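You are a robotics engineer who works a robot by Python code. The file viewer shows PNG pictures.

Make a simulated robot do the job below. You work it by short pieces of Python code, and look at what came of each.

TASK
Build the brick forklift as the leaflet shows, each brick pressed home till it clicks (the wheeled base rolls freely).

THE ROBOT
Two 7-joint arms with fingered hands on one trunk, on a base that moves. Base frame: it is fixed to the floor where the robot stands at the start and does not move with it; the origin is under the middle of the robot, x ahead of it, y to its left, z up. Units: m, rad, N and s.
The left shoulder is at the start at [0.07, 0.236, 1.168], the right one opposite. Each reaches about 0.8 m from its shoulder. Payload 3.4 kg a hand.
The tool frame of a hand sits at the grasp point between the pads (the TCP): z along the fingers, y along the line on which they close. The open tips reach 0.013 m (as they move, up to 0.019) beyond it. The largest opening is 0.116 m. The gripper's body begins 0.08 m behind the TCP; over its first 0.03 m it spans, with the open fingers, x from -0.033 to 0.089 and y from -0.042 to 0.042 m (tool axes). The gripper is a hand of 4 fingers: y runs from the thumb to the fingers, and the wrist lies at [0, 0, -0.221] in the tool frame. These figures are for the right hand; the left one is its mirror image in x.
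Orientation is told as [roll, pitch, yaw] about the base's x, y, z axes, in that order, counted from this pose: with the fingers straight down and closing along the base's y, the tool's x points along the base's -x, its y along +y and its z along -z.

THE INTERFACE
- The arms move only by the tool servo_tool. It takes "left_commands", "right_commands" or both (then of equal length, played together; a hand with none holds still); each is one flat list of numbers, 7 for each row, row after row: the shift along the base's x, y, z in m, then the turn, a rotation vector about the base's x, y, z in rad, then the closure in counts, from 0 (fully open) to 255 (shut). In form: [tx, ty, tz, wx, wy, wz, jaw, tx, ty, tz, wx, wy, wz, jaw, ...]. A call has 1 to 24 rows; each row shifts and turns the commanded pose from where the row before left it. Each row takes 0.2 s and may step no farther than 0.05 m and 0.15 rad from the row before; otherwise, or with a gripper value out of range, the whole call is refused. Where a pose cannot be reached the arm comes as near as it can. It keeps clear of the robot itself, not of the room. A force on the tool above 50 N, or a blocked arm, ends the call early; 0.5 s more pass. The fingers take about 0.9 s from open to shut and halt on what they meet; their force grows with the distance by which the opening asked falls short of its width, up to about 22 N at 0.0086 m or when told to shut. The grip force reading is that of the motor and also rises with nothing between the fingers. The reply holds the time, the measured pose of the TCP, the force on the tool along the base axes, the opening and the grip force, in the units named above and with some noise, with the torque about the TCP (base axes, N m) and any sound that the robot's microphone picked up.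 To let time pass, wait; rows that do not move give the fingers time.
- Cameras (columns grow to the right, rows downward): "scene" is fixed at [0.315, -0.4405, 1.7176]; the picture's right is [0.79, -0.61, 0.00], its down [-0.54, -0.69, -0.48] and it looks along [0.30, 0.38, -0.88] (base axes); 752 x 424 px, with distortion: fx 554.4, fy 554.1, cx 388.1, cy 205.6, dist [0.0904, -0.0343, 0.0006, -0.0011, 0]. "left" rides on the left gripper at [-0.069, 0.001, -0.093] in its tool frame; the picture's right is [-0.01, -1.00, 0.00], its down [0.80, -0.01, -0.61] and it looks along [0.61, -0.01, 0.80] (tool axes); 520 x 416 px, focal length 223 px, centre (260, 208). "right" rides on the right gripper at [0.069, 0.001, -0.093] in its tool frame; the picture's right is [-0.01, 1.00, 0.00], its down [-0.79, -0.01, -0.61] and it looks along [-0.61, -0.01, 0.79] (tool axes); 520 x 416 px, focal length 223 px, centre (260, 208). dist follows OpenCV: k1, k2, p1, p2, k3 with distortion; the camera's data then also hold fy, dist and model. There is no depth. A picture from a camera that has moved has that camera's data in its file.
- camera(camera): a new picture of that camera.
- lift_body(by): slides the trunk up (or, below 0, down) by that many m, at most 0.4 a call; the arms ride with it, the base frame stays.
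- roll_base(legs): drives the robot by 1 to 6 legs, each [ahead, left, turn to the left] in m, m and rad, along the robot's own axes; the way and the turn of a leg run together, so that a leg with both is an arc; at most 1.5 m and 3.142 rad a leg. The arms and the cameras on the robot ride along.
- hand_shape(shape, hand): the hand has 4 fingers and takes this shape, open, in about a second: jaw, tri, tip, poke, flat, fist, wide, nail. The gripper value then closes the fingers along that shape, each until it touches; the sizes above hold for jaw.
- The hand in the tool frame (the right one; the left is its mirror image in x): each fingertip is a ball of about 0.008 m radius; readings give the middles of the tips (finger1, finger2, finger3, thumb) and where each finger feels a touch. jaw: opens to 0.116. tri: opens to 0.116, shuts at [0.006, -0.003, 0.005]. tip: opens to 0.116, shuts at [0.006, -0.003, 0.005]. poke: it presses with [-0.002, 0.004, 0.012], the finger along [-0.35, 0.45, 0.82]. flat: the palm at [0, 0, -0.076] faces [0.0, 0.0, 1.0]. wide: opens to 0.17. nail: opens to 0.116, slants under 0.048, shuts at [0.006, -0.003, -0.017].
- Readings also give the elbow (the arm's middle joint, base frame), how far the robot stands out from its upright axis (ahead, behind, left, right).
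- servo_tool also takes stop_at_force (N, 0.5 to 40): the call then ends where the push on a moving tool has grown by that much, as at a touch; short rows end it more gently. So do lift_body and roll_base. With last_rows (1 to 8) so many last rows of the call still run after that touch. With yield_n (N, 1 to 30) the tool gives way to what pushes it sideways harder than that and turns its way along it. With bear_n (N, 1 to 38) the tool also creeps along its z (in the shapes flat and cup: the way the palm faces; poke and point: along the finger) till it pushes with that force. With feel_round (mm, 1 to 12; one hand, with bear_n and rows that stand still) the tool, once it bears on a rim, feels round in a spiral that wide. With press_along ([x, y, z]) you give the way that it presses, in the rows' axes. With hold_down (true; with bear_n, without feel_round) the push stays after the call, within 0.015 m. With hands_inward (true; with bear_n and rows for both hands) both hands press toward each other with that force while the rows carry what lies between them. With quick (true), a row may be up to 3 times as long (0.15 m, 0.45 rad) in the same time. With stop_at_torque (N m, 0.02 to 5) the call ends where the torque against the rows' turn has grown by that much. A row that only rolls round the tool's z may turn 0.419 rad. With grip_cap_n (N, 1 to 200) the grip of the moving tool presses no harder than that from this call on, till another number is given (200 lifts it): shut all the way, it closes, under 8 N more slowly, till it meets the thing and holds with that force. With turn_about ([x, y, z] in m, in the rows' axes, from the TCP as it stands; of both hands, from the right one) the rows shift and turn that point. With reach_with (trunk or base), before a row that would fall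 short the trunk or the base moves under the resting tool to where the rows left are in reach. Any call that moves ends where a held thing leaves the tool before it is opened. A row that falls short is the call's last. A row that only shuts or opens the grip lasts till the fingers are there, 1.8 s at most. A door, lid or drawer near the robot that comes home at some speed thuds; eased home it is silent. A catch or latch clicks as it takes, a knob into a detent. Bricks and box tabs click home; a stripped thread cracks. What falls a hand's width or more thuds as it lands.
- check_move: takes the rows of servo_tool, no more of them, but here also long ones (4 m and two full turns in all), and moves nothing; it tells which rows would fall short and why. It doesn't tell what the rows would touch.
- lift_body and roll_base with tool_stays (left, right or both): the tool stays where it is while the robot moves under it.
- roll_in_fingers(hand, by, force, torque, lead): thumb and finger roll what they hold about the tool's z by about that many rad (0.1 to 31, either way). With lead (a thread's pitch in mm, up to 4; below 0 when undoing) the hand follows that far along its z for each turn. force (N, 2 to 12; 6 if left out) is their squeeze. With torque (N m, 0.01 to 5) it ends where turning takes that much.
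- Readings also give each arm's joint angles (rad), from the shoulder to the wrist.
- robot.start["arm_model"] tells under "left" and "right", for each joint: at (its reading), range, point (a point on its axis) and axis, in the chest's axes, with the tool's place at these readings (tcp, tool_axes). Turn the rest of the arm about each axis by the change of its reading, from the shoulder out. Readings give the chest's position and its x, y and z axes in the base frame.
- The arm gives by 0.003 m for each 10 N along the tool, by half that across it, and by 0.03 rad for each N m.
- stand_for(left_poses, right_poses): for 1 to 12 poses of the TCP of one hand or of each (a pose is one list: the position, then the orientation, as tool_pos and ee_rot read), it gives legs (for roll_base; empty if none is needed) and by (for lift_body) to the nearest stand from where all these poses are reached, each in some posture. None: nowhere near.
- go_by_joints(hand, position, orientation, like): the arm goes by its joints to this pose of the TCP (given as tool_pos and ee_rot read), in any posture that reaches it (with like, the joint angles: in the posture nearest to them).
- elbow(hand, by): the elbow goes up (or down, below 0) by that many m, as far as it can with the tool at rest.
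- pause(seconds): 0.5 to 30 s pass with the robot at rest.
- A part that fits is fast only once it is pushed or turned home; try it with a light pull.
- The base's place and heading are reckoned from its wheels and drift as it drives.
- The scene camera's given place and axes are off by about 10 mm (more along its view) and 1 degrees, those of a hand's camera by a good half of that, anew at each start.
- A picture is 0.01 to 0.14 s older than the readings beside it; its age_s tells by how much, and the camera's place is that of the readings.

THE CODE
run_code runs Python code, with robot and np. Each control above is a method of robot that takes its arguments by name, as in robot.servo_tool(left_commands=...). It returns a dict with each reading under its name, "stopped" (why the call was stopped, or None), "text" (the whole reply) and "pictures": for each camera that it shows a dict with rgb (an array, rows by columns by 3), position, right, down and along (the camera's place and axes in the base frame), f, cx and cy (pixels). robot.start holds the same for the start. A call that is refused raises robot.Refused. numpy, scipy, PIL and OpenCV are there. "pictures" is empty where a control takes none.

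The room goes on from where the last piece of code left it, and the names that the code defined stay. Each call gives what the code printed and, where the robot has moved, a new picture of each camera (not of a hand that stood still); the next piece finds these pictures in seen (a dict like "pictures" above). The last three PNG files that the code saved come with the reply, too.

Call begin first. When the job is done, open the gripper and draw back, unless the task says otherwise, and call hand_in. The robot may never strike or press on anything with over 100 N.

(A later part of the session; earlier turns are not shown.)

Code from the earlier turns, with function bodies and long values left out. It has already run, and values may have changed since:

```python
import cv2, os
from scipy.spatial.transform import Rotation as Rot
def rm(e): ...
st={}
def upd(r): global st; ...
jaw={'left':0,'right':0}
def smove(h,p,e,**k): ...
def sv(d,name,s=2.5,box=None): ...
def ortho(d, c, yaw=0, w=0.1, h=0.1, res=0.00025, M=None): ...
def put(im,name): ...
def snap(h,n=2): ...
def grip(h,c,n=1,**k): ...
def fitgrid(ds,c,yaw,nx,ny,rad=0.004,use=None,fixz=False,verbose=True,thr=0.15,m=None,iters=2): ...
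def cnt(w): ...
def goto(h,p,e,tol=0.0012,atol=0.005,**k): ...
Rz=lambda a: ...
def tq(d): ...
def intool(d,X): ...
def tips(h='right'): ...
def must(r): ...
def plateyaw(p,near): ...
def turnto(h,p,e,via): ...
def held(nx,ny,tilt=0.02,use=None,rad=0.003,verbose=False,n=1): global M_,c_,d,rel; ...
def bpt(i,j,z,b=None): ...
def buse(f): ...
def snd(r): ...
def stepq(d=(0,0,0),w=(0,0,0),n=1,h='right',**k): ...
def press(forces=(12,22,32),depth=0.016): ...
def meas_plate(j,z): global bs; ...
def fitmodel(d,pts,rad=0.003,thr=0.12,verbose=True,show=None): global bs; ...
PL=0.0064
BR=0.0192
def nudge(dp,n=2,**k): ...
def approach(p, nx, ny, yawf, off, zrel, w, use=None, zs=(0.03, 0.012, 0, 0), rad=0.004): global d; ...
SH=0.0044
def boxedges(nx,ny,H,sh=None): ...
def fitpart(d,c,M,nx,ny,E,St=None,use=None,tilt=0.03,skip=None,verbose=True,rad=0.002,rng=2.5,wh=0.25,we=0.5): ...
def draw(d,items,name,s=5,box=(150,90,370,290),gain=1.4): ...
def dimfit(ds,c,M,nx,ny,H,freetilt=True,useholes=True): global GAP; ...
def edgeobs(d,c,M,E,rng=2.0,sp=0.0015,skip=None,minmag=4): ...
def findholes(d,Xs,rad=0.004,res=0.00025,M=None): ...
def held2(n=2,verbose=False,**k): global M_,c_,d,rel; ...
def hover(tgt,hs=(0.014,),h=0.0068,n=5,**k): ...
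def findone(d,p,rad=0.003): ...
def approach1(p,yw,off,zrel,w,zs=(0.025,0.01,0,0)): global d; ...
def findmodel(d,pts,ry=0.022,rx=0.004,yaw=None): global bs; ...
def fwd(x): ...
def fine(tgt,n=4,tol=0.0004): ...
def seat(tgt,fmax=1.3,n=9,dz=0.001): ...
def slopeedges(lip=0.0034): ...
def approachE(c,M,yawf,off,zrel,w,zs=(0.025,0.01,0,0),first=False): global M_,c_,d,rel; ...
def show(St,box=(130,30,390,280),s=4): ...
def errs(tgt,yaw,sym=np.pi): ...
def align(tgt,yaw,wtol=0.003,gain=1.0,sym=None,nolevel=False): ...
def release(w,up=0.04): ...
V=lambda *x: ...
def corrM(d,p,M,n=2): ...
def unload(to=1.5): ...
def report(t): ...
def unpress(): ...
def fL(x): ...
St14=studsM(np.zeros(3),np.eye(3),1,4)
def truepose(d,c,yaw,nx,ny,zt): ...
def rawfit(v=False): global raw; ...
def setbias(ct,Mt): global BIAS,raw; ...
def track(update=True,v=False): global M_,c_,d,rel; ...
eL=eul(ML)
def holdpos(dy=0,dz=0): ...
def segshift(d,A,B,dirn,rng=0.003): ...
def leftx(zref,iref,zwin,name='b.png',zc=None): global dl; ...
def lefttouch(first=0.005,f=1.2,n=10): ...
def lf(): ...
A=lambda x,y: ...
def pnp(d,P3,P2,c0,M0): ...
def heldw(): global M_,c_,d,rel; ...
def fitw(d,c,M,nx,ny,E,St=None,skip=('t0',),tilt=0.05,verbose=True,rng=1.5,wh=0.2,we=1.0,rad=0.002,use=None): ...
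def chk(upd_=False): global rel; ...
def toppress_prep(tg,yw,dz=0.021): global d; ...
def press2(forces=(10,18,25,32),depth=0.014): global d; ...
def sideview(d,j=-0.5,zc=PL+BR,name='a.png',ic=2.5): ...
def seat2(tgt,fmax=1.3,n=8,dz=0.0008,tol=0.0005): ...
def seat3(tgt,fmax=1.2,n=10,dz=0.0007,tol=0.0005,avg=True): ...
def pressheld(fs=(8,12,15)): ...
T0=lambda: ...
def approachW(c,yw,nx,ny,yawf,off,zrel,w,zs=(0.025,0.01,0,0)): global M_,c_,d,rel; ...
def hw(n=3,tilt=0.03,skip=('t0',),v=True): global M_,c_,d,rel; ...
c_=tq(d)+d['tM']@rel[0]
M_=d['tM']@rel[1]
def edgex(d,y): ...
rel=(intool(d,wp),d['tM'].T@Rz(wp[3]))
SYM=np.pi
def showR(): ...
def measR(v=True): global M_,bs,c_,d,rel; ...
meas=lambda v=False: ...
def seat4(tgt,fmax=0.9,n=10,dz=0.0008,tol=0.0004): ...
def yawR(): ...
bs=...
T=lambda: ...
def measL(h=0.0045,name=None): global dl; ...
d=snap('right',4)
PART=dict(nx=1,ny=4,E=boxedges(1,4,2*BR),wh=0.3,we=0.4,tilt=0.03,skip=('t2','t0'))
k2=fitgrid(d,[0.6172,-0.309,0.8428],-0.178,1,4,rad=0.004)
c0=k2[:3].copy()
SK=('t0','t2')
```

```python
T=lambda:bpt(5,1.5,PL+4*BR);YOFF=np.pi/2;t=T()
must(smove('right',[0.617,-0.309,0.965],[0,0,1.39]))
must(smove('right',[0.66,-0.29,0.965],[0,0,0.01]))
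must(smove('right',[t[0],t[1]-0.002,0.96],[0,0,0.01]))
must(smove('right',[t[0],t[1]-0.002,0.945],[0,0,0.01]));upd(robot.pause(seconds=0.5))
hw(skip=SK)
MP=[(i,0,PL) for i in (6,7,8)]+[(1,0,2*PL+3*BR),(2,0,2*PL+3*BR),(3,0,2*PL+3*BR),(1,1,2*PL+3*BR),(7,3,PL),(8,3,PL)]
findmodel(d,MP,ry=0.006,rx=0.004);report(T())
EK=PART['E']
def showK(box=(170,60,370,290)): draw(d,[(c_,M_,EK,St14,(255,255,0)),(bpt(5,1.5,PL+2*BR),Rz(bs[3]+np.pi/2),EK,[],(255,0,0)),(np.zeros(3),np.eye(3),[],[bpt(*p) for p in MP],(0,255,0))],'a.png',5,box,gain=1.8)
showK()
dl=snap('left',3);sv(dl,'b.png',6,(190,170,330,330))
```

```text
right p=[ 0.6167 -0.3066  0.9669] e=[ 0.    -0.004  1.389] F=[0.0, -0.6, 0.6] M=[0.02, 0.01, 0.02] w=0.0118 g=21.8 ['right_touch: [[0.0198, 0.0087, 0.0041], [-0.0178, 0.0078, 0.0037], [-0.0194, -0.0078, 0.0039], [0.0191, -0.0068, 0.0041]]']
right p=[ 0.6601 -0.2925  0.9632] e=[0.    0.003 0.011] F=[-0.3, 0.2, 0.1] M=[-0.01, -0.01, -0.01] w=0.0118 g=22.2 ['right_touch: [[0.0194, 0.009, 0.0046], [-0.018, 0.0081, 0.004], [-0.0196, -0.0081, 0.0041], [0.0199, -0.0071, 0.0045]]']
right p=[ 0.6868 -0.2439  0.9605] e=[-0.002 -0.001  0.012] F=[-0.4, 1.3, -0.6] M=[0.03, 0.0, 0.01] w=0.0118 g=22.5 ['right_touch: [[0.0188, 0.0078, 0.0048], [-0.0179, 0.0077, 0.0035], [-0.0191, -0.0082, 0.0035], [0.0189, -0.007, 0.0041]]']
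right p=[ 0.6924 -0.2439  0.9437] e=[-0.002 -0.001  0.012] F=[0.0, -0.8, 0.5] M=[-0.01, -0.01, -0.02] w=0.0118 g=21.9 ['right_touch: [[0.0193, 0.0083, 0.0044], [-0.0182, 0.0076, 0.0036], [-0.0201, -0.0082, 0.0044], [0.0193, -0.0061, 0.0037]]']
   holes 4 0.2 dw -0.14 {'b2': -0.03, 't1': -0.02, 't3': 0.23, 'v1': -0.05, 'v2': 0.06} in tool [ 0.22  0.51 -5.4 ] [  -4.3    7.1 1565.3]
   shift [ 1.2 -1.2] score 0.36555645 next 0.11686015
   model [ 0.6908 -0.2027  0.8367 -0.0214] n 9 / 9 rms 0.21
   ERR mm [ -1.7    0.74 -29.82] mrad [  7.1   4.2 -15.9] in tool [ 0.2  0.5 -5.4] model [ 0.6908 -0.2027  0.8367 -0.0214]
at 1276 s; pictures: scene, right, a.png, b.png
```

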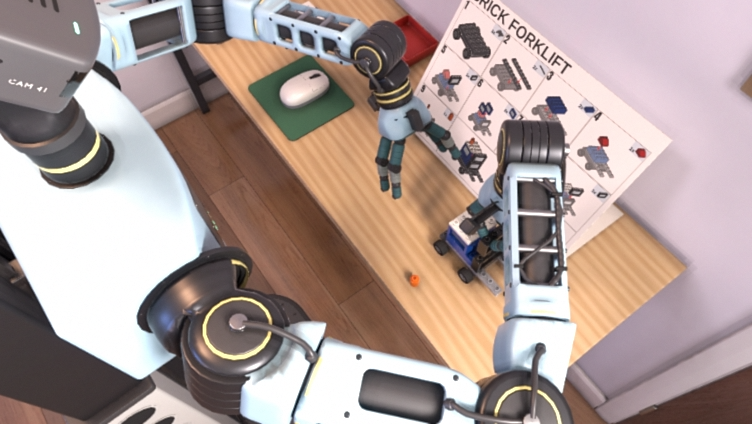

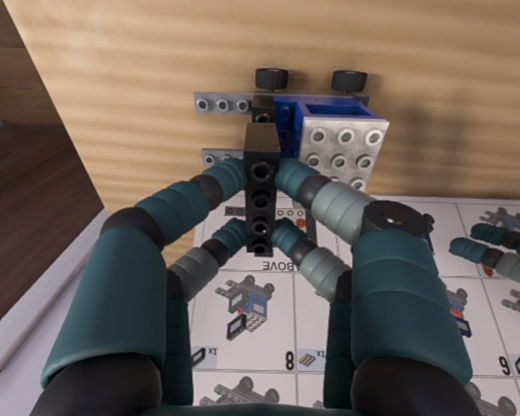

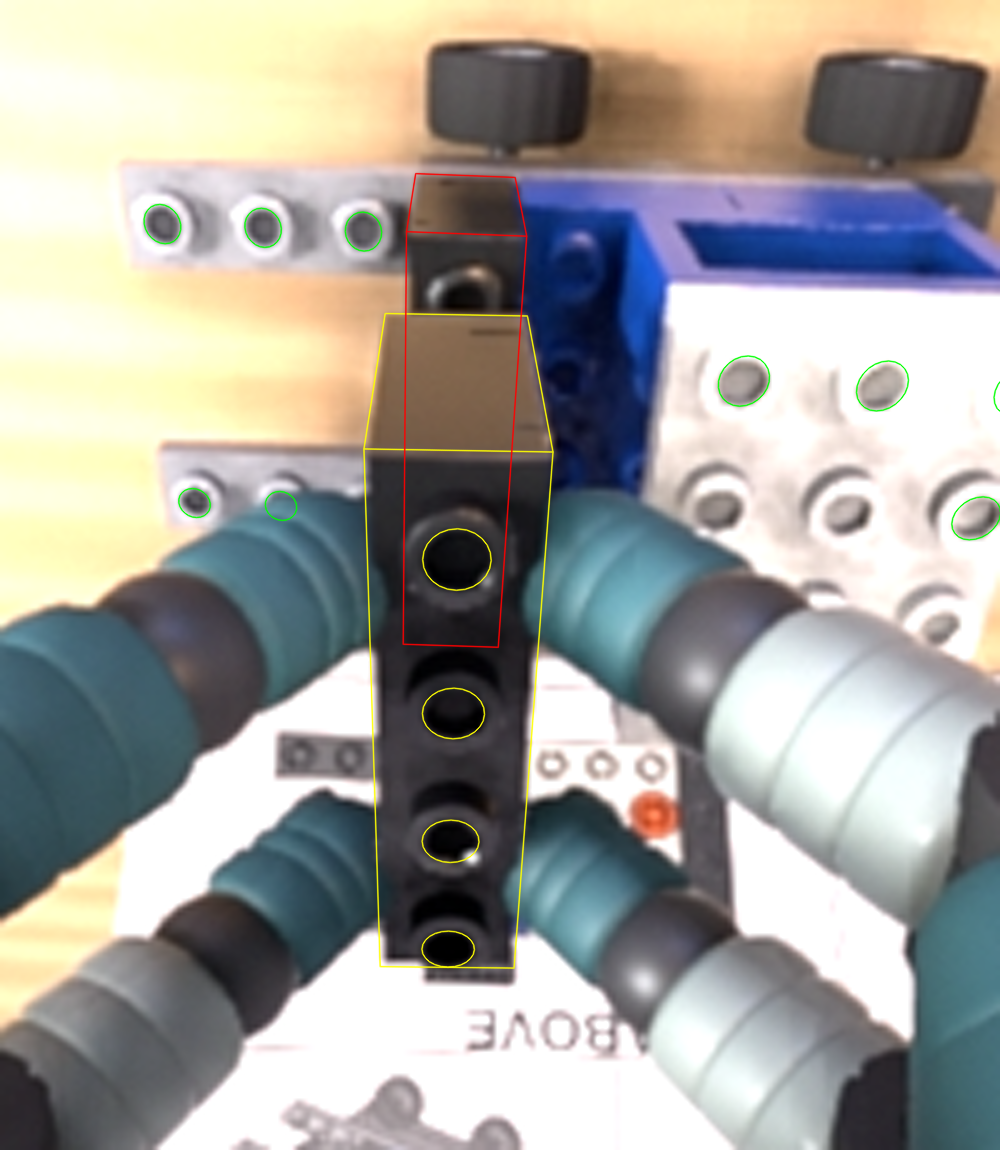

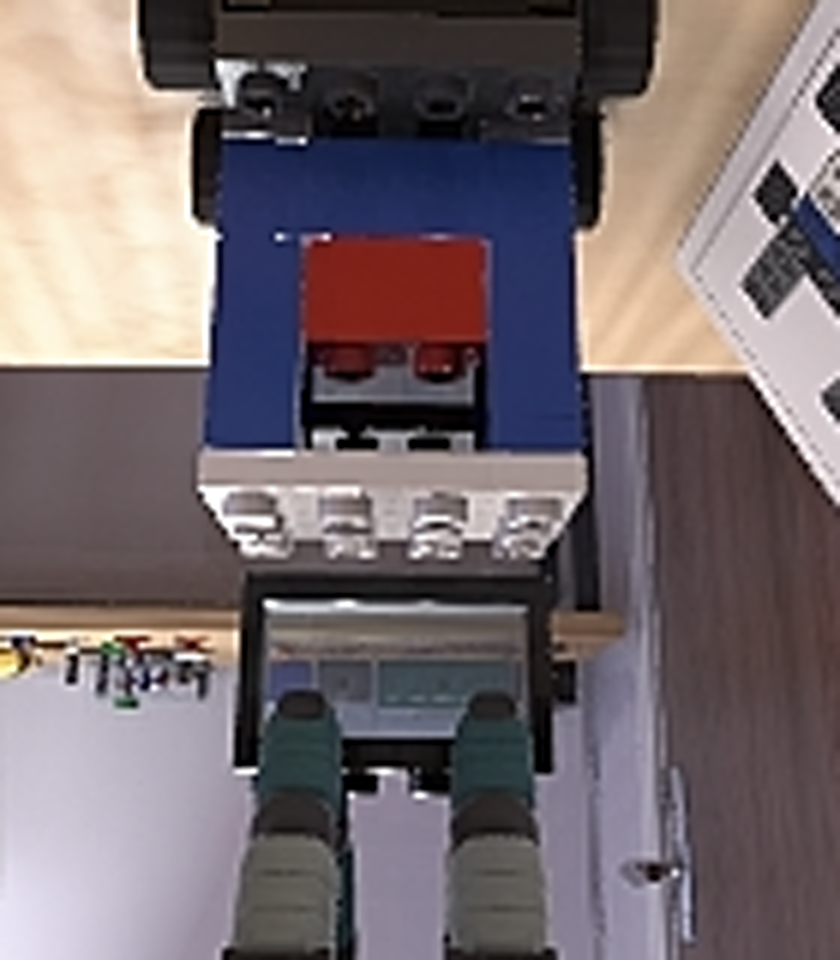

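```python
def meas(v=False):
    global d,c_,M_,rel
    d=snap('right',3)
    c_,M_=fitw(d,tq(d)+d['tM']@rel[0],d['tM']@rel[1],PART['nx'],PART['ny'],PART['E'],verbose=v,tilt=0.02,skip=SK,rng=1.5);rel=(intool(d,c_),d['tM'].T@M_);fitmodel(d,MP,verbose=v)
def measLK(h,name='b.png',zs=(0.008,0.036)):
    global dl
    dl=snap('left',4);ex=Rz(bs[3])[:,0];ez=V(0,0,1);ZR=2*PL+3*BR-SH
    B=lambda j,z:bpt(0.5,j,z)
    rx=[segshift(dl,B(j,ZR-PL+0.0008),B(j,ZR-0.0008),ex,rng=0.003) for j in (-0.5,3.5)];dx=np.mean(rx)*ex
    zr=PL+BR-SH;rr=[segshift(dl,B(j,zr+0.002)+dx,B(j,zr+0.016)+dx,ex,rng=0.0015) for j in (0.5,2.5)]
    rz=[segshift(dl,B(j,ZR-PL)+dx,B(j+0.7,ZR-PL)+dx,ez,rng=0.0025) for j in (-0.3,2.6)];dz=np.mean(rz)*ez
    W=lambda j,z:bpt(4.5,j,PL+2*BR-SH+h+z)+dx+dz
    wx=[[segshift(dl,W(j,z0),W(j,z0+0.012),ex,rng=0.003) for j in (-0.5,3.5)] for z0 in (zs[0],zs[1]-0.012)]
    wz=[segshift(dl,W(j,2*BR),W(j+0.2,2*BR),ez,rng=0.003) for j in (-0.45,3.25)]
    print('   L: roof x',np.round(np.r_[rx]*1000,2),'red',np.round(np.r_[rr]*1000,2),'z',np.round(np.r_[rz]*1000,2),'| win x',np.round(np.array(wx)*1000,2).tolist(),'top z',np.round(np.r_[wz]*1000,2))
    im,_=ortho(dl,W(1.5,0.005),M=np.stack([ex,ez,V(0,0,0)],1),w=0.1,h=0.09,res=0.0001);im=np.clip(im*1.3,0,255).astype('u1')
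    for x_ in (-0.0318,0.0318,-0.008,0.008):
        i=int((x_+0.05)/0.0001)
        for y0 in range(0,900,30): cv2.line(im,(i,y0),(i,y0+8),(255,255,0),1)
    for z_ in (0,2*BR):
        y=int((0.045-(z_-0.005))/0.0001)
        for x0 in range(0,1000,30): cv2.line(im,(x0,y),(x0+8,y),(255,255,0),1)
    put(im,name)
align(T()+V(0,0,0.029),bs[3]+0.002+YOFF,wtol=0.003);meas(True);e,w=report(T())
measLK(-e[2]);showK()
```

```text
holes 4 0.2 dw -0.16 {'b2': -0.03, 't1': 0.04, 't3': 0.21, 'v1': -0.07, 'v2': 0.03} in tool [ 0.23  0.5  -5.42] [   0.2   -2.2 1547.9]
   model [ 0.691  -0.2023  0.8369 -0.0219] n 8 / 9 rms 0.21
   ERR mm [ -0.57  -0.9  -29.39] mrad [-2.2 -0.2  1. ] in tool [ 0.2  0.5 -5.4] model [ 0.691  -0.2023  0.8369 -0.0219]
   L: roof x [-0.5 -0.7] red [-0.2 -0.2] z [-0.6 -0. ] | win x [[0.8, -0.1], [0.5, -0.2]] top z [-1.1 -0. ]
at 1277 s; pictures: scene, b.png, a.png
```

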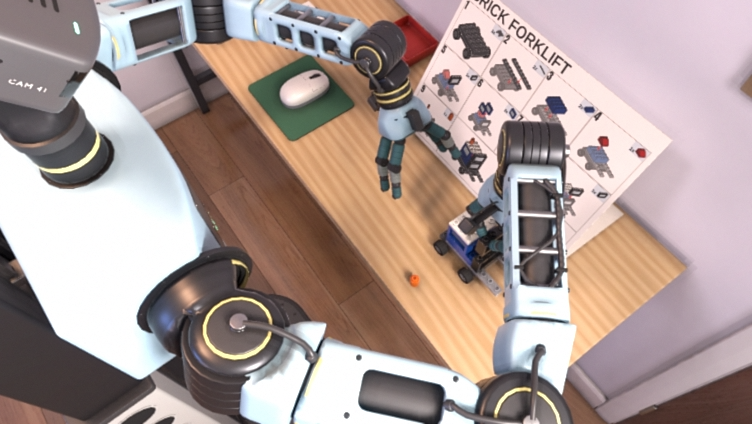

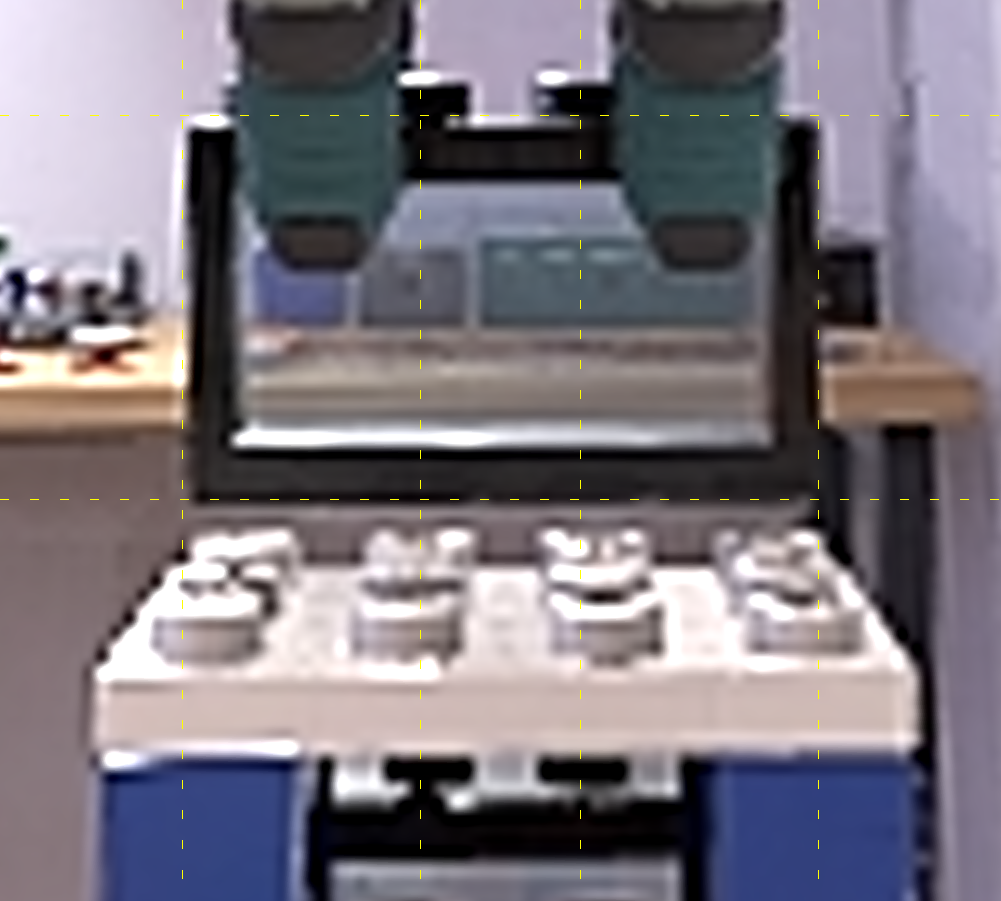

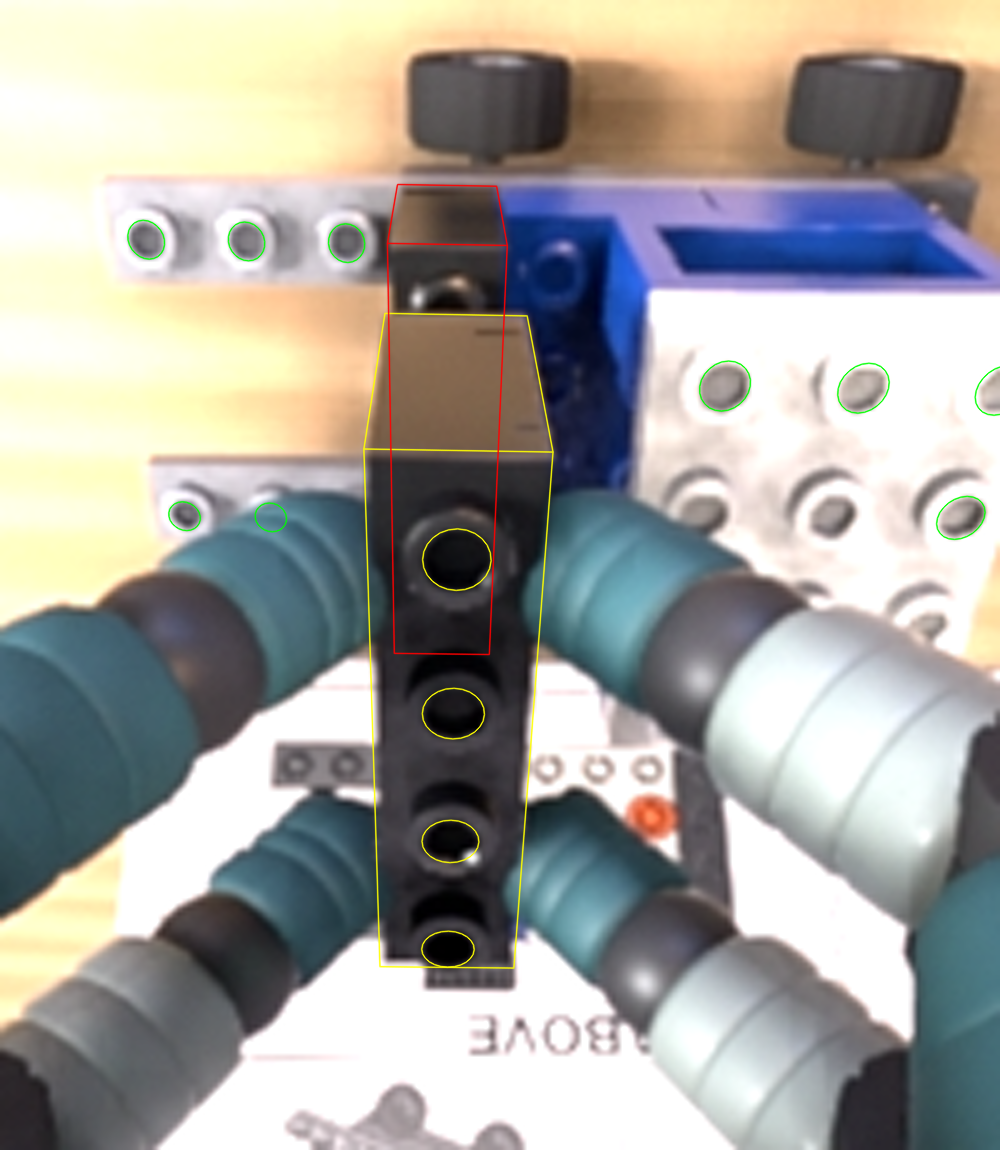

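```python
T=lambda:bpt(5,1.5,PL+4*BR)+V(0.0004,0,0.0004)
grip('left',255,3)
goto('left',holdpos(0.015,0.02),eL)
goto('left',holdpos(0.0012,0.009),eL)
meas(True);report(T())
dl=snap('left',3);sv(dl,'b.png',5,(180,130,340,290))
```

```text
left p=[ 0.6899 -0.126   0.8571] e=[0.004 0.524 1.569] F=[-0.4, 1.3, 0.0] M=[0.0, 0.03, -0.01] w=0.0 g=21.2 ['right_touch: [[0.0195, 0.0087, 0.0037], [-0.0184, 0.0079, 0.0042], [-0.0186, -0.0074, 0.004], [0.0193, -0.0072, 0.0042]]']
left p=[ 0.6925 -0.1277  0.8597] e=[-0.002  0.516  1.574] F=[0.3, -0.1, 0.9] M=[0.01, 0.0, -0.01] w=0.0 g=21.9 ['right_touch: [[0.0189, 0.008, 0.0032], [-0.0186, 0.0083, 0.0043], [-0.0195, -0.0084, 0.0038], [0.0191, -0.0074, 0.0034]]']
left p=[ 0.6927 -0.1274  0.8581] e=[0.002 0.515 1.569] F=[0.3, 0.4, 0.0] M=[-0.01, 0.04, 0.01] w=0.0 g=22.2 ['right_touch: [[0.0187, 0.0081, 0.004], [-0.0184, 0.007, 0.0041], [-0.0192, -0.0079, 0.0038], [0.0173, -0.0072, 0.0031]]']
left p=[ 0.6927 -0.1274  0.8581] e=[0.002 0.515 1.569] F=[0.3, 0.4, 0.0] M=[-0.01, 0.04, 0.01] w=0.0 g=22.2
left p=[ 0.6909 -0.1413  0.8477] e=[0.    0.529 1.568] F=[-0.1, 0.9, 0.2] M=[0.01, 0.0, -0.01] w=0.0 g=21.9 ['right_touch: [[0.0189, 0.0078, 0.0041], [-0.0185, 0.0078, 0.0047], [-0.0191, -0.0088, 0.0036], [0.0184, -0.0072, 0.0041]]']
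left p=[ 0.6907 -0.1403  0.8479] e=[-0.005  0.519  1.568] F=[0.3, 1.1, 0.1] M=[0.01, -0.03, 0.01] w=0.0 g=22.0 ['right_touch: [[0.0194, 0.0076, 0.0044], [-0.0189, 0.0082, 0.0042], [-0.019, -0.0082, 0.0042], [0.0182, -0.0069, 0.0046]]']
left p=[ 0.692  -0.1422  0.8464] e=[-0.004  0.517  1.576] F=[-0.2, -0.4, -0.3] M=[0.04, 0.0, -0.01] w=0.0 g=22.0 ['right_touch: [[0.0195, 0.0082, 0.0042], [-0.0193, 0.0087, 0.0043], [-0.0182, -0.0077, 0.0037], [0.018, -0.0086, 0.0035]]']
left p=[ 0.692  -0.1422  0.8464] e=[-0.004  0.517  1.576] F=[-0.2, -0.4, -0.3] M=[0.04, 0.0, -0.01] w=0.0 g=22.0
   holes 4 0.14 dw -0.14 {'b2': 0.03, 't1': -0.04, 't3': 0.21, 'v1': -0.12, 'v2': 0.0} in tool [ 0.07  0.15 -5.44] [  -0.   -14.1 1553.7]
   model [ 0.6906 -0.202   0.8367 -0.0218] n 8 / 9 rms 0.24
   ERR mm [  0.17  -0.59 -28.47] mrad [-14.1   0.3  -4.8] in tool [ 0.1  0.2 -5.4] model [ 0.6906 -0.202   0.8367 -0.0218]
at 1289 s; pictures: scene, left, b.png
```

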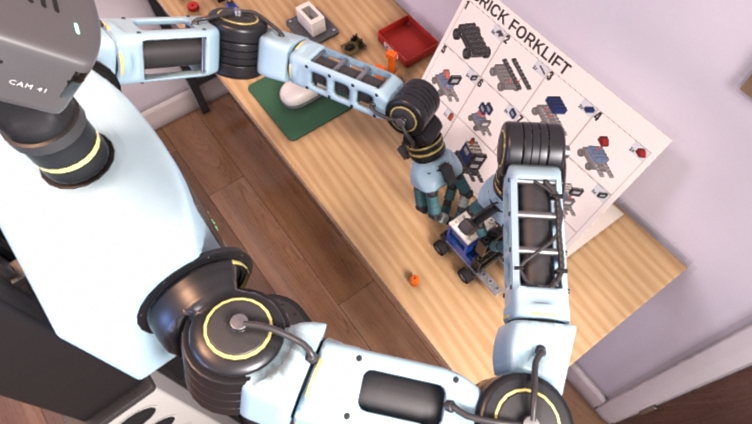

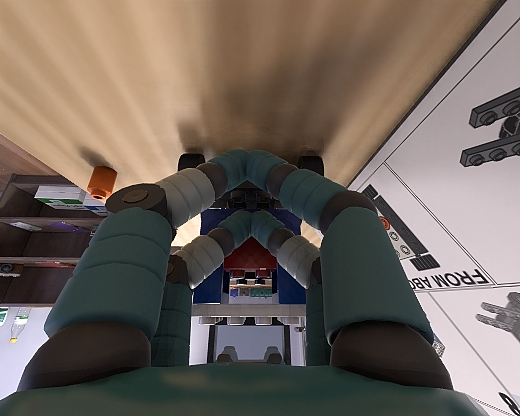

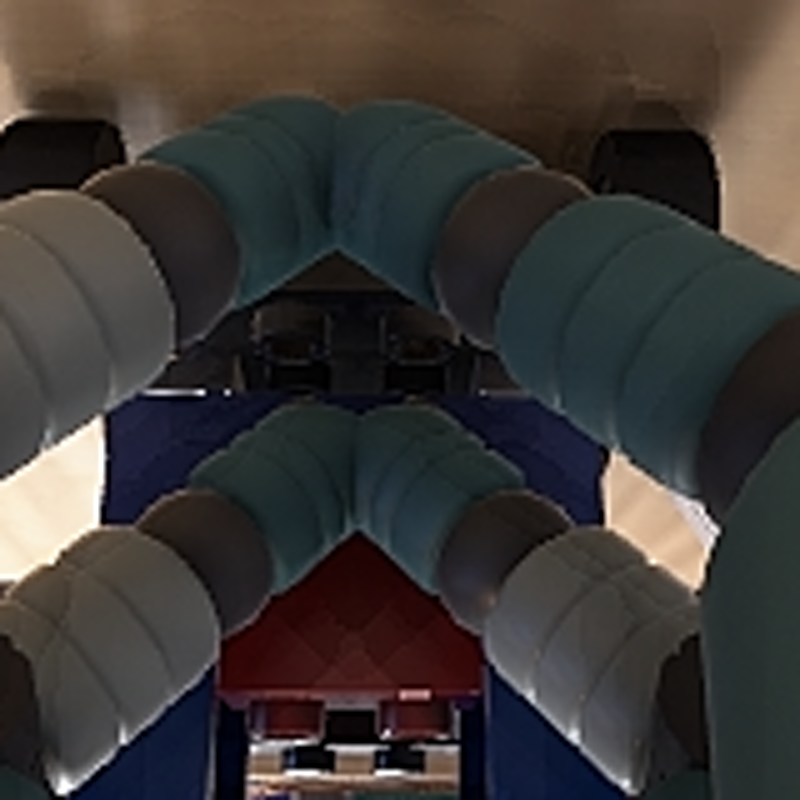

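```python
lefttouch()
r=stepq(n=5,h='left',bear_n=3,hold_down=True,press_along=[0,0,-1]);print(r['stopped'])
r=upd(robot.pause(seconds=1));print(st['left_mean force'])
d=snap('right',3);findmodel(d,MP,ry=0.008,rx=0.003);meas(True);report(T());showK()
```

```text
[0.6948, -0.1436, 0.8405] [-0.15, -0.24, -0.2] None
[0.6939, -0.1414, 0.8411] [-0.24, 0.08, 0.41] None
[0.6937, -0.143, 0.8392] [0.57, -0.23, 2.32] None
left p=[ 0.6934 -0.1425  0.8391] e=[-0.004  0.52   1.575] F=[-0.4, -0.9, 3.3] M=[-0.08, -0.01, 0.01] w=0.0 g=22.2 ['left_still pressing with: 3', 'right_mean force: [0.04, 0.13, 0.11]']
None
[-0.06, -0.11, 2.7]
   shift [-0.2 -0.4] score 0.3556864 next 0.12412712
   model [ 0.6905 -0.2027  0.8368 -0.0215] n 8 / 9 rms 0.22
   holes 4 0.15 dw -0.14 {'b2': 0.03, 't1': -0.19, 't3': 0.22, 'v1': -0.02, 'v2': -0.03} in tool [ 0.39 -0.22 -5.44] [  -6.2  -31.  1561.2]
   model [ 0.6905 -0.2027  0.8368 -0.0215] n 8 / 9 rms 0.22
   ERR mm [  0.32  -1.76 -28.47] mrad [-30.9   6.7 -11.8] in tool [ 0.4 -0.2 -5.4] model [ 0.6905 -0.2027  0.8368 -0.0215]
at 1296 s; pictures: scene, left, a.png
```

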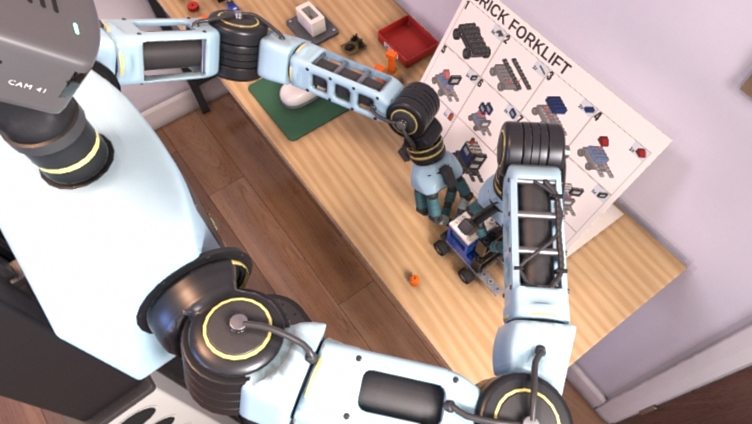

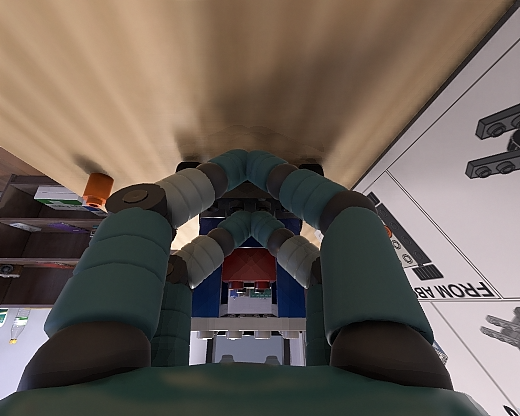

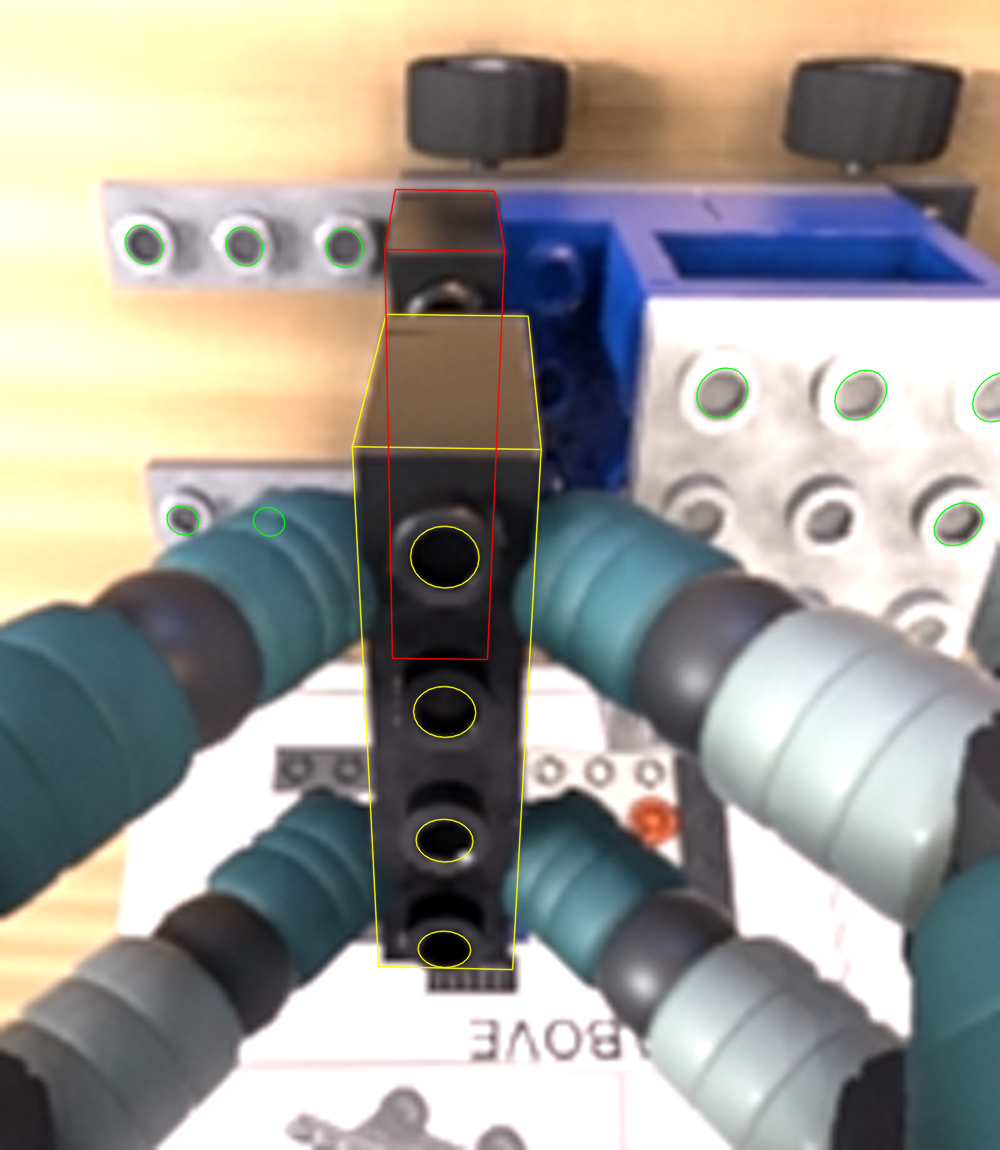

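```python
align(T()+V(0,0,0.016),bs[3]+0.002+YOFF,wtol=0.004);meas(True);report(T())
align(T()+V(0,0,0.008),bs[3]+0.002+YOFF,wtol=0.006);meas(True);report(T())
showK();sv(d,'b.png',12,(230,95,300,145));print(st['left_wrist_force'])
```

```text
holes 4 0.2 dw -0.15 {'b2': -0.0, 't1': 0.01, 't3': 0.05, 'v1': -0.07, 'v2': -0.02} in tool [ 0.35 -0.15 -5.42] [   5.    -8.  1552.2]
   model [ 0.6897 -0.2032  0.8364 -0.0245] n 7 / 9 rms 0.22
   ERR mm [  0.82  -1.   -16.26] mrad [-8.1 -4.8 -5.9] in tool [ 0.3 -0.2 -5.4] model [ 0.6897 -0.2032  0.8364 -0.0245]
   holes 4 0.19 dw -0.13 {'b2': -0.01, 't1': -0.02, 't3': 0.04, 'v1': -0.1, 'v2': -0.0} in tool [ 0.32 -0.15 -5.38] [   3.6    2.6 1543.2]
   model [ 0.691  -0.2038  0.8363 -0.0242] n 7 / 9 rms 0.26
   ERR mm [-0.47  0.75 -8.51] mrad [ 2.5 -3.7  3.4] in tool [ 0.3 -0.1 -5.4] model [ 0.691  -0.2038  0.8363 -0.0242]
[-0.2, 0.5, 3.2]
at 1299 s; pictures: scene, right, a.png, b.png
```

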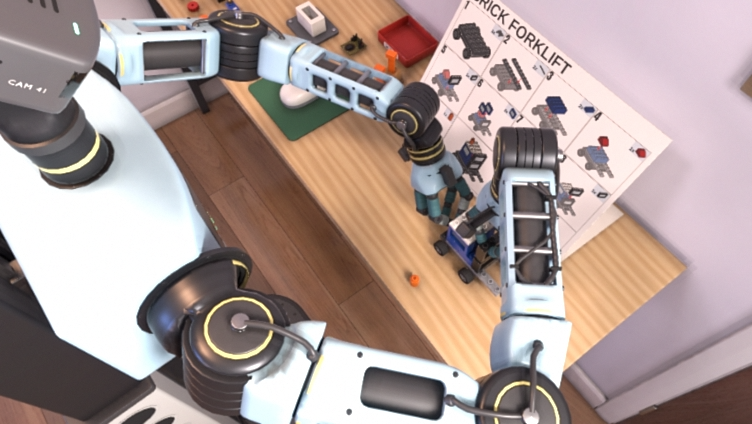

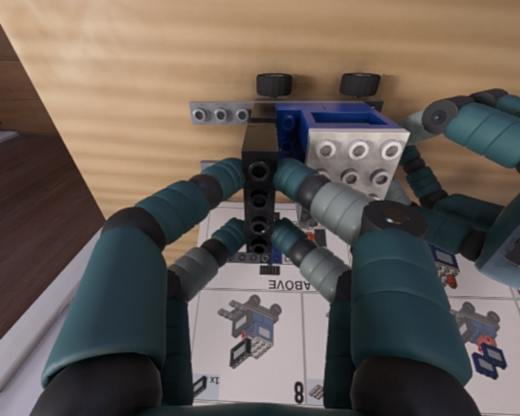

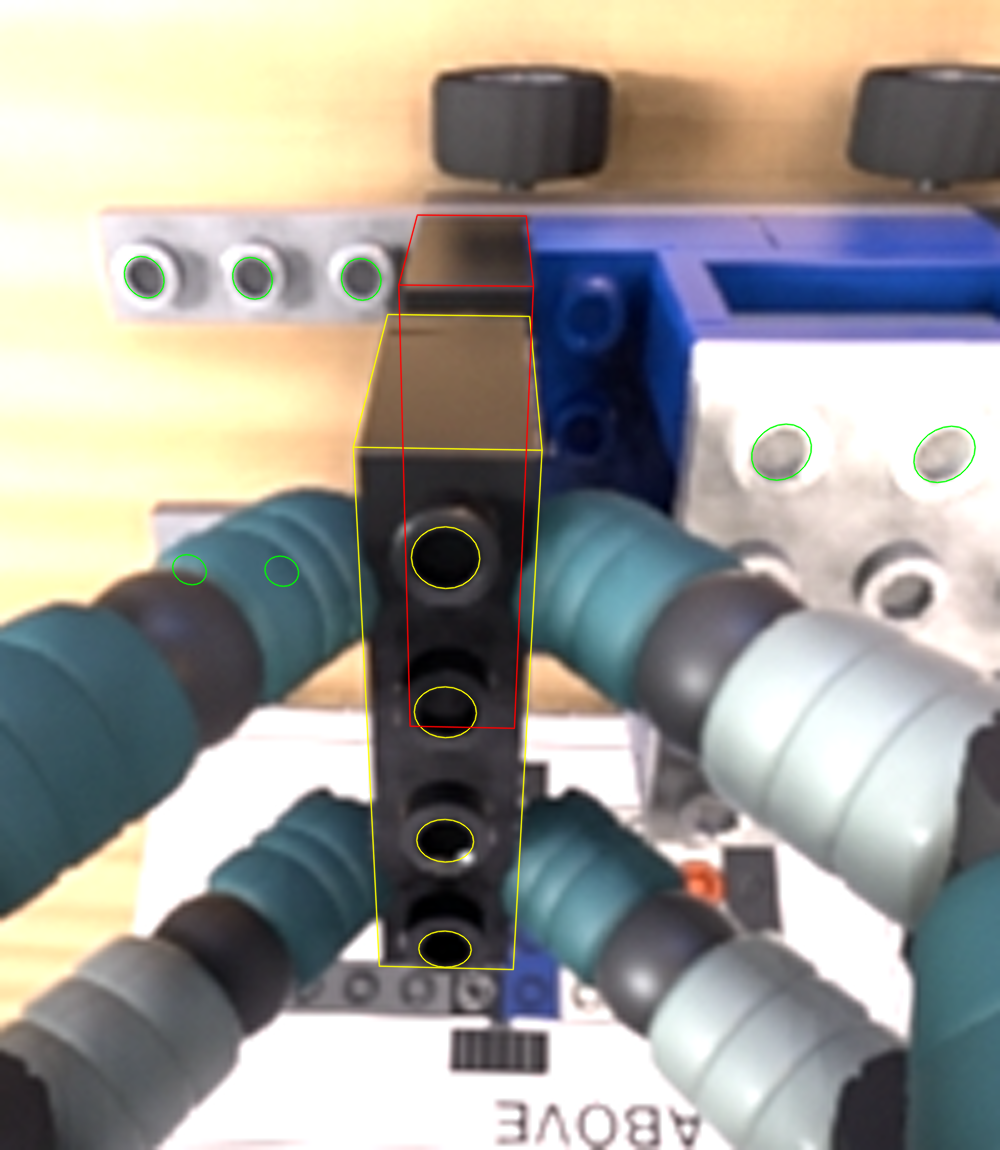

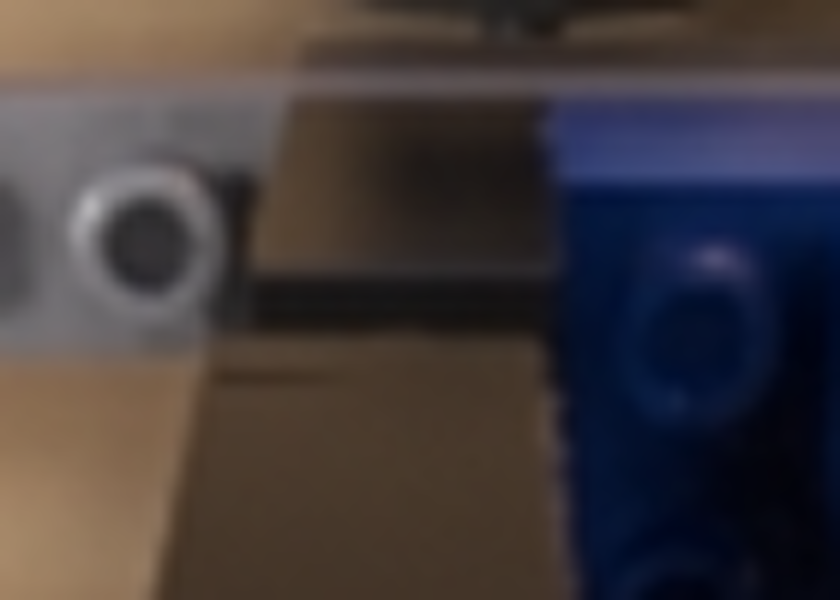

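```python
MP=[(i,0,PL) for i in (6,7,8)]+[(1,0,2*PL+3*BR),(2,0,2*PL+3*BR),(3,0,2*PL+3*BR),(1,1,2*PL+3*BR),(2,1,2*PL+3*BR)]
def seat5(tgt,fmax=1.3,n=12,dz=0.0008,tol=0.0004):
    for k in range(n):
        e,w=errs(tgt(),bs[3]+YOFF,SYM)
        off=np.abs(e[:2]).max()>tol
        F=nudge([e[0]*0.7*off,e[1]*0.7*off,0 if (off and -0.0056<e[2]<-0.0041) else -dz],n=1);meas();e,w=report(tgt())
        if F[2]>fmax: break
meas();seat5(T)
showK();sv(d,'b.png',12,(230,95,300,145));print(st['left_wrist_force'])
```

```text
F [0.08 0.25 0.08] M [0.0, -0.03, 0.0] ['left_still pressing with: 3'] ['left_still pressing with: 3']
   ERR mm [ 0.15  0.54 -7.69] mrad [ 2.1 -3.4  4.2] in tool [ 0.3 -0.2 -5.3] model [ 0.6902 -0.2035  0.8365 -0.0237]
F [-0.09  0.19  0.43] M [-0.01, -0.03, 0.0] ['left_still pressing with: 3'] ['left_still pressing with: 3']
   ERR mm [ 0.19 -0.64 -6.94] mrad [ 1.4 -3.2  5. ] in tool [ 0.3 -0.2 -5.3] model [ 0.6909 -0.2033  0.8368 -0.0233]
F [ 0.37  0.04 -0.26] M [0.0, -0.02, 0.01] ['left_still pressing with: 3'] ['left_still pressing with: 3']
   ERR mm [ 0.01 -0.3  -6.05] mrad [ 2.  -2.9  5.1] in tool [ 0.3 -0.2 -5.3] model [ 0.6905 -0.2029  0.8367 -0.0236]
F [-0.15 -0.3  -0.04] M [0.02, -0.01, -0.01] ['left_still pressing with: 3'] ['left_still pressing with: 3']
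   ERR mm [-0.18  0.35 -4.82] mrad [12.3 -6.4 10.4] in tool [ 0.2  0.  -5.4] model [ 0.6908 -0.2031  0.8368 -0.024 ]
F [-0.33  0.24  0.13] M [0.0, 0.01, -0.01] ['left_still pressing with: 3'] ['left_still pressing with: 3']
   ERR mm [-0.33  0.74 -4.03] mrad [13.2 -5.6 12.3] in tool [ 0.3  0.  -5.4] model [ 0.6913 -0.2026  0.836  -0.0227]
F [-0.05  0.02  0.01] M [0.02, 0.02, -0.03] ['left_still pressing with: 3'] ['left_still pressing with: 3']
   ERR mm [ 0.31 -0.46 -3.79] mrad [10.9 -2.5 10.8] in tool [ 0.2  0.  -5.3] model [ 0.691  -0.2029  0.8364 -0.0248]
F [-0.34  0.5   0.65] M [0.03, -0.02, 0.0] ['left_still pressing with: 3'] ['left_still pressing with: 3']
   ERR mm [ 0.13 -0.63 -3.4 ] mrad [4.3 1.2 9.5] in tool [ 0.2 -0.1 -5.4] model [ 0.6911 -0.2031  0.8363 -0.024 ]
F [0.12 0.83 0.97] M [0.01, -0.02, 0.01] ['left_still pressing with: 3'] ['left_still pressing with: 3']
   ERR mm [-0.01 -0.71 -3.14] mrad [1.  3.1 9.4] in tool [ 0.2 -0.1 -5.4] model [ 0.6906 -0.2029  0.8372 -0.0242]
F [0.36 0.84 3.56] M [0.0, -0.01, 0.08] ['left_still pressing with: 3'] ['left_still pressing with: 3']
   ERR mm [-0.19 -0.61 -2.85] mrad [-0.3  3.  -0.1] in tool [ 0.2 -0.1 -5.6] model [ 0.6905 -0.2029  0.8373 -0.0237]
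[0.0, -0.2, 2.5]
at 1307 s; pictures: scene, right, a.png, b.png
```

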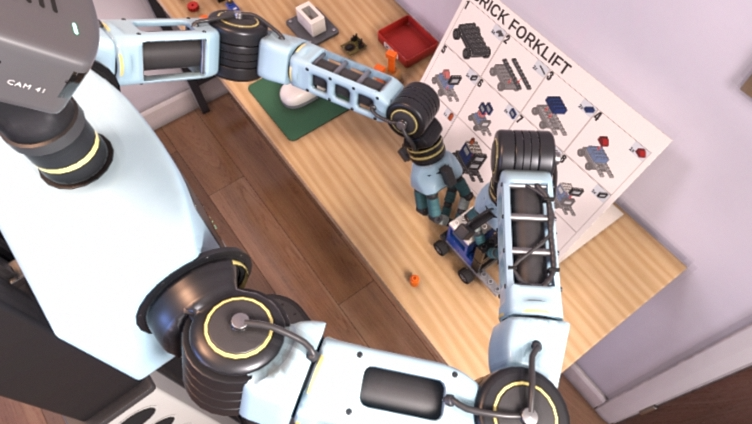

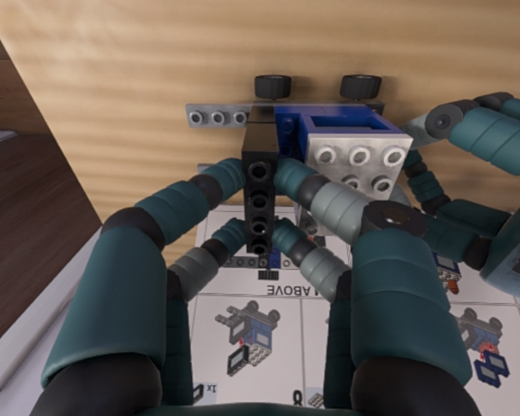

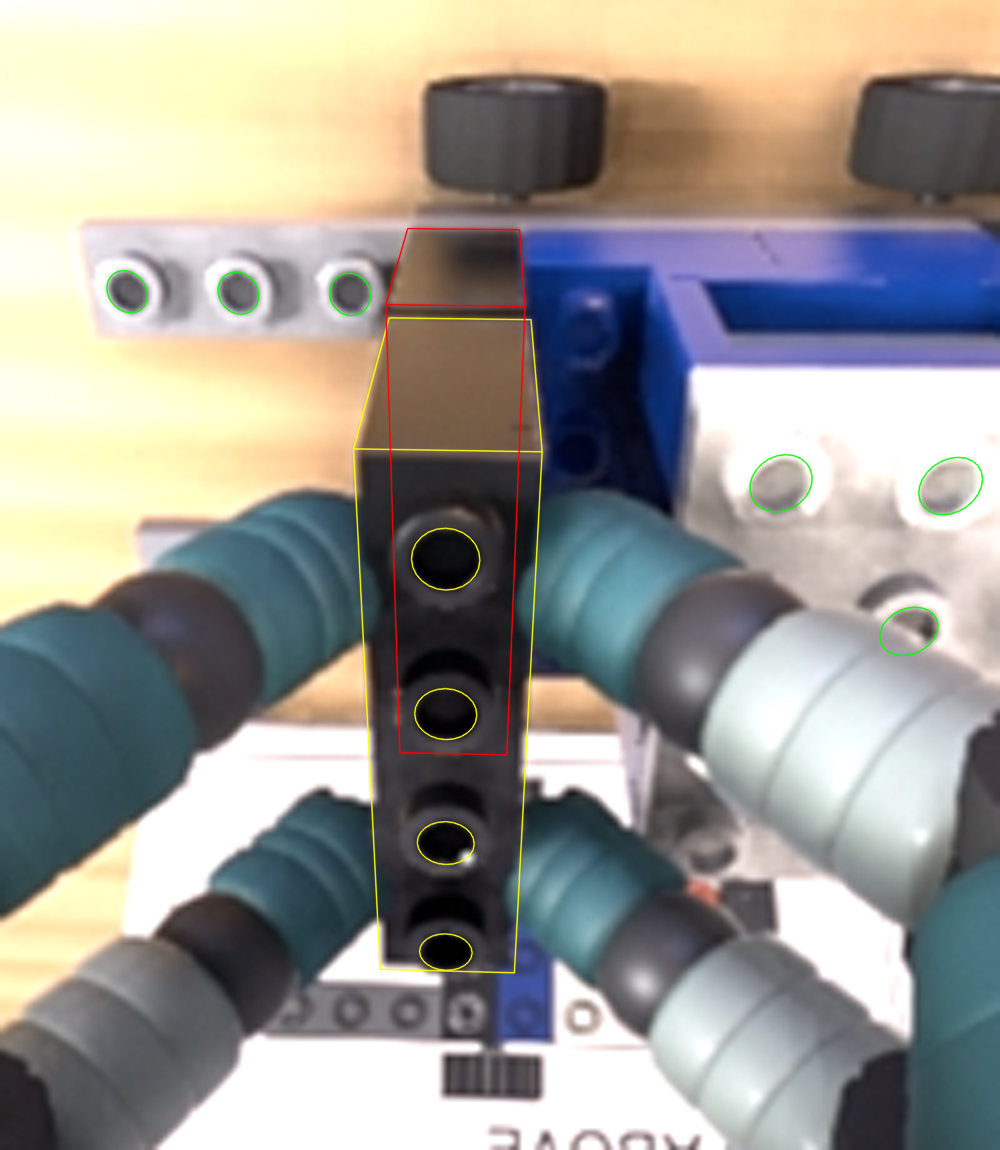

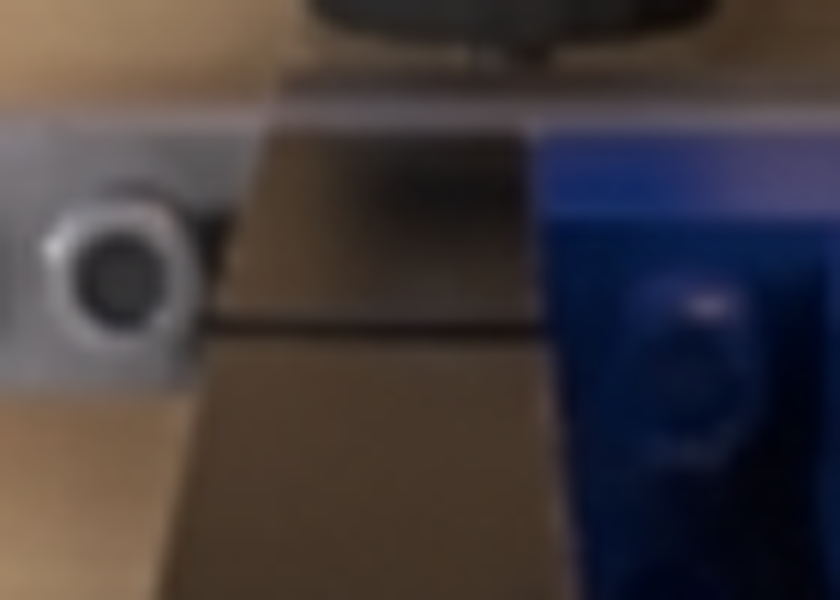

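```python
nudge([0,0.0004,0],n=1)
ck=pressheld((8,12,16));print('click',ck,st['left_wrist_force'])
showK();sv(d,'b.png',12,(230,95,300,145))
```

```text
F [-0.66  0.63  3.78] M [0.06, -0.02, 0.08] ['left_still pressing with: 3'] ['left_still pressing with: 3']
right p=[ 0.6907 -0.243   0.9168] e=[-0.028  0.009 -0.021] F=[-0.4, -0.1, 7.0] M=[0.01, 0.01, 0.09] w=0.0117 g=22.1 ['left_still pressing with: 3', 'right_mean force: [-0.07, 0.65, 6.4]']
   ERR mm [-0.11 -0.56 -2.24] mrad [ 5.4 -1.6  1.6] in tool [ 0.2 -0.1 -5.8] model [ 0.6909 -0.2038  0.8367 -0.0244]
right p=[ 0.6915 -0.2435  0.9149] e=[-0.028  0.009 -0.021] F=[0.7, 0.6, 7.7] M=[0.0, -0.01, 0.06] w=0.0118 g=21.8 ['left_still pressing with: 3', 'right_mean force: [-0.27, 0.14, 9.67]']
   ERR mm [-0.55 -0.69  0.24] mrad [ 4.9 -1.3 -1.5] in tool [-0.1 -0.1 -5.6] model [ 0.6912 -0.2041  0.8367 -0.0252]
right p=[ 0.6908 -0.2427  0.9121] e=[-0.03   0.005 -0.021] F=[-1.0, -1.3, 14.7] M=[-0.01, -0.01, 0.13] w=0.0119 g=22.0 ['left_still pressing with: 3', 'right_mean force: [-0.43, -0.71, 12.74]', 'heard: click']
   ERR mm [-0.28 -0.71  0.81] mrad [ 9.2  3.9 -0.5] in tool [ 0.1 -0.1 -6.2] model [ 0.6905 -0.2041  0.8357 -0.0248]
click True [-0.1, 0.5, 2.2]
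at 1313 s; pictures: scene, right, a.png, b.png
```

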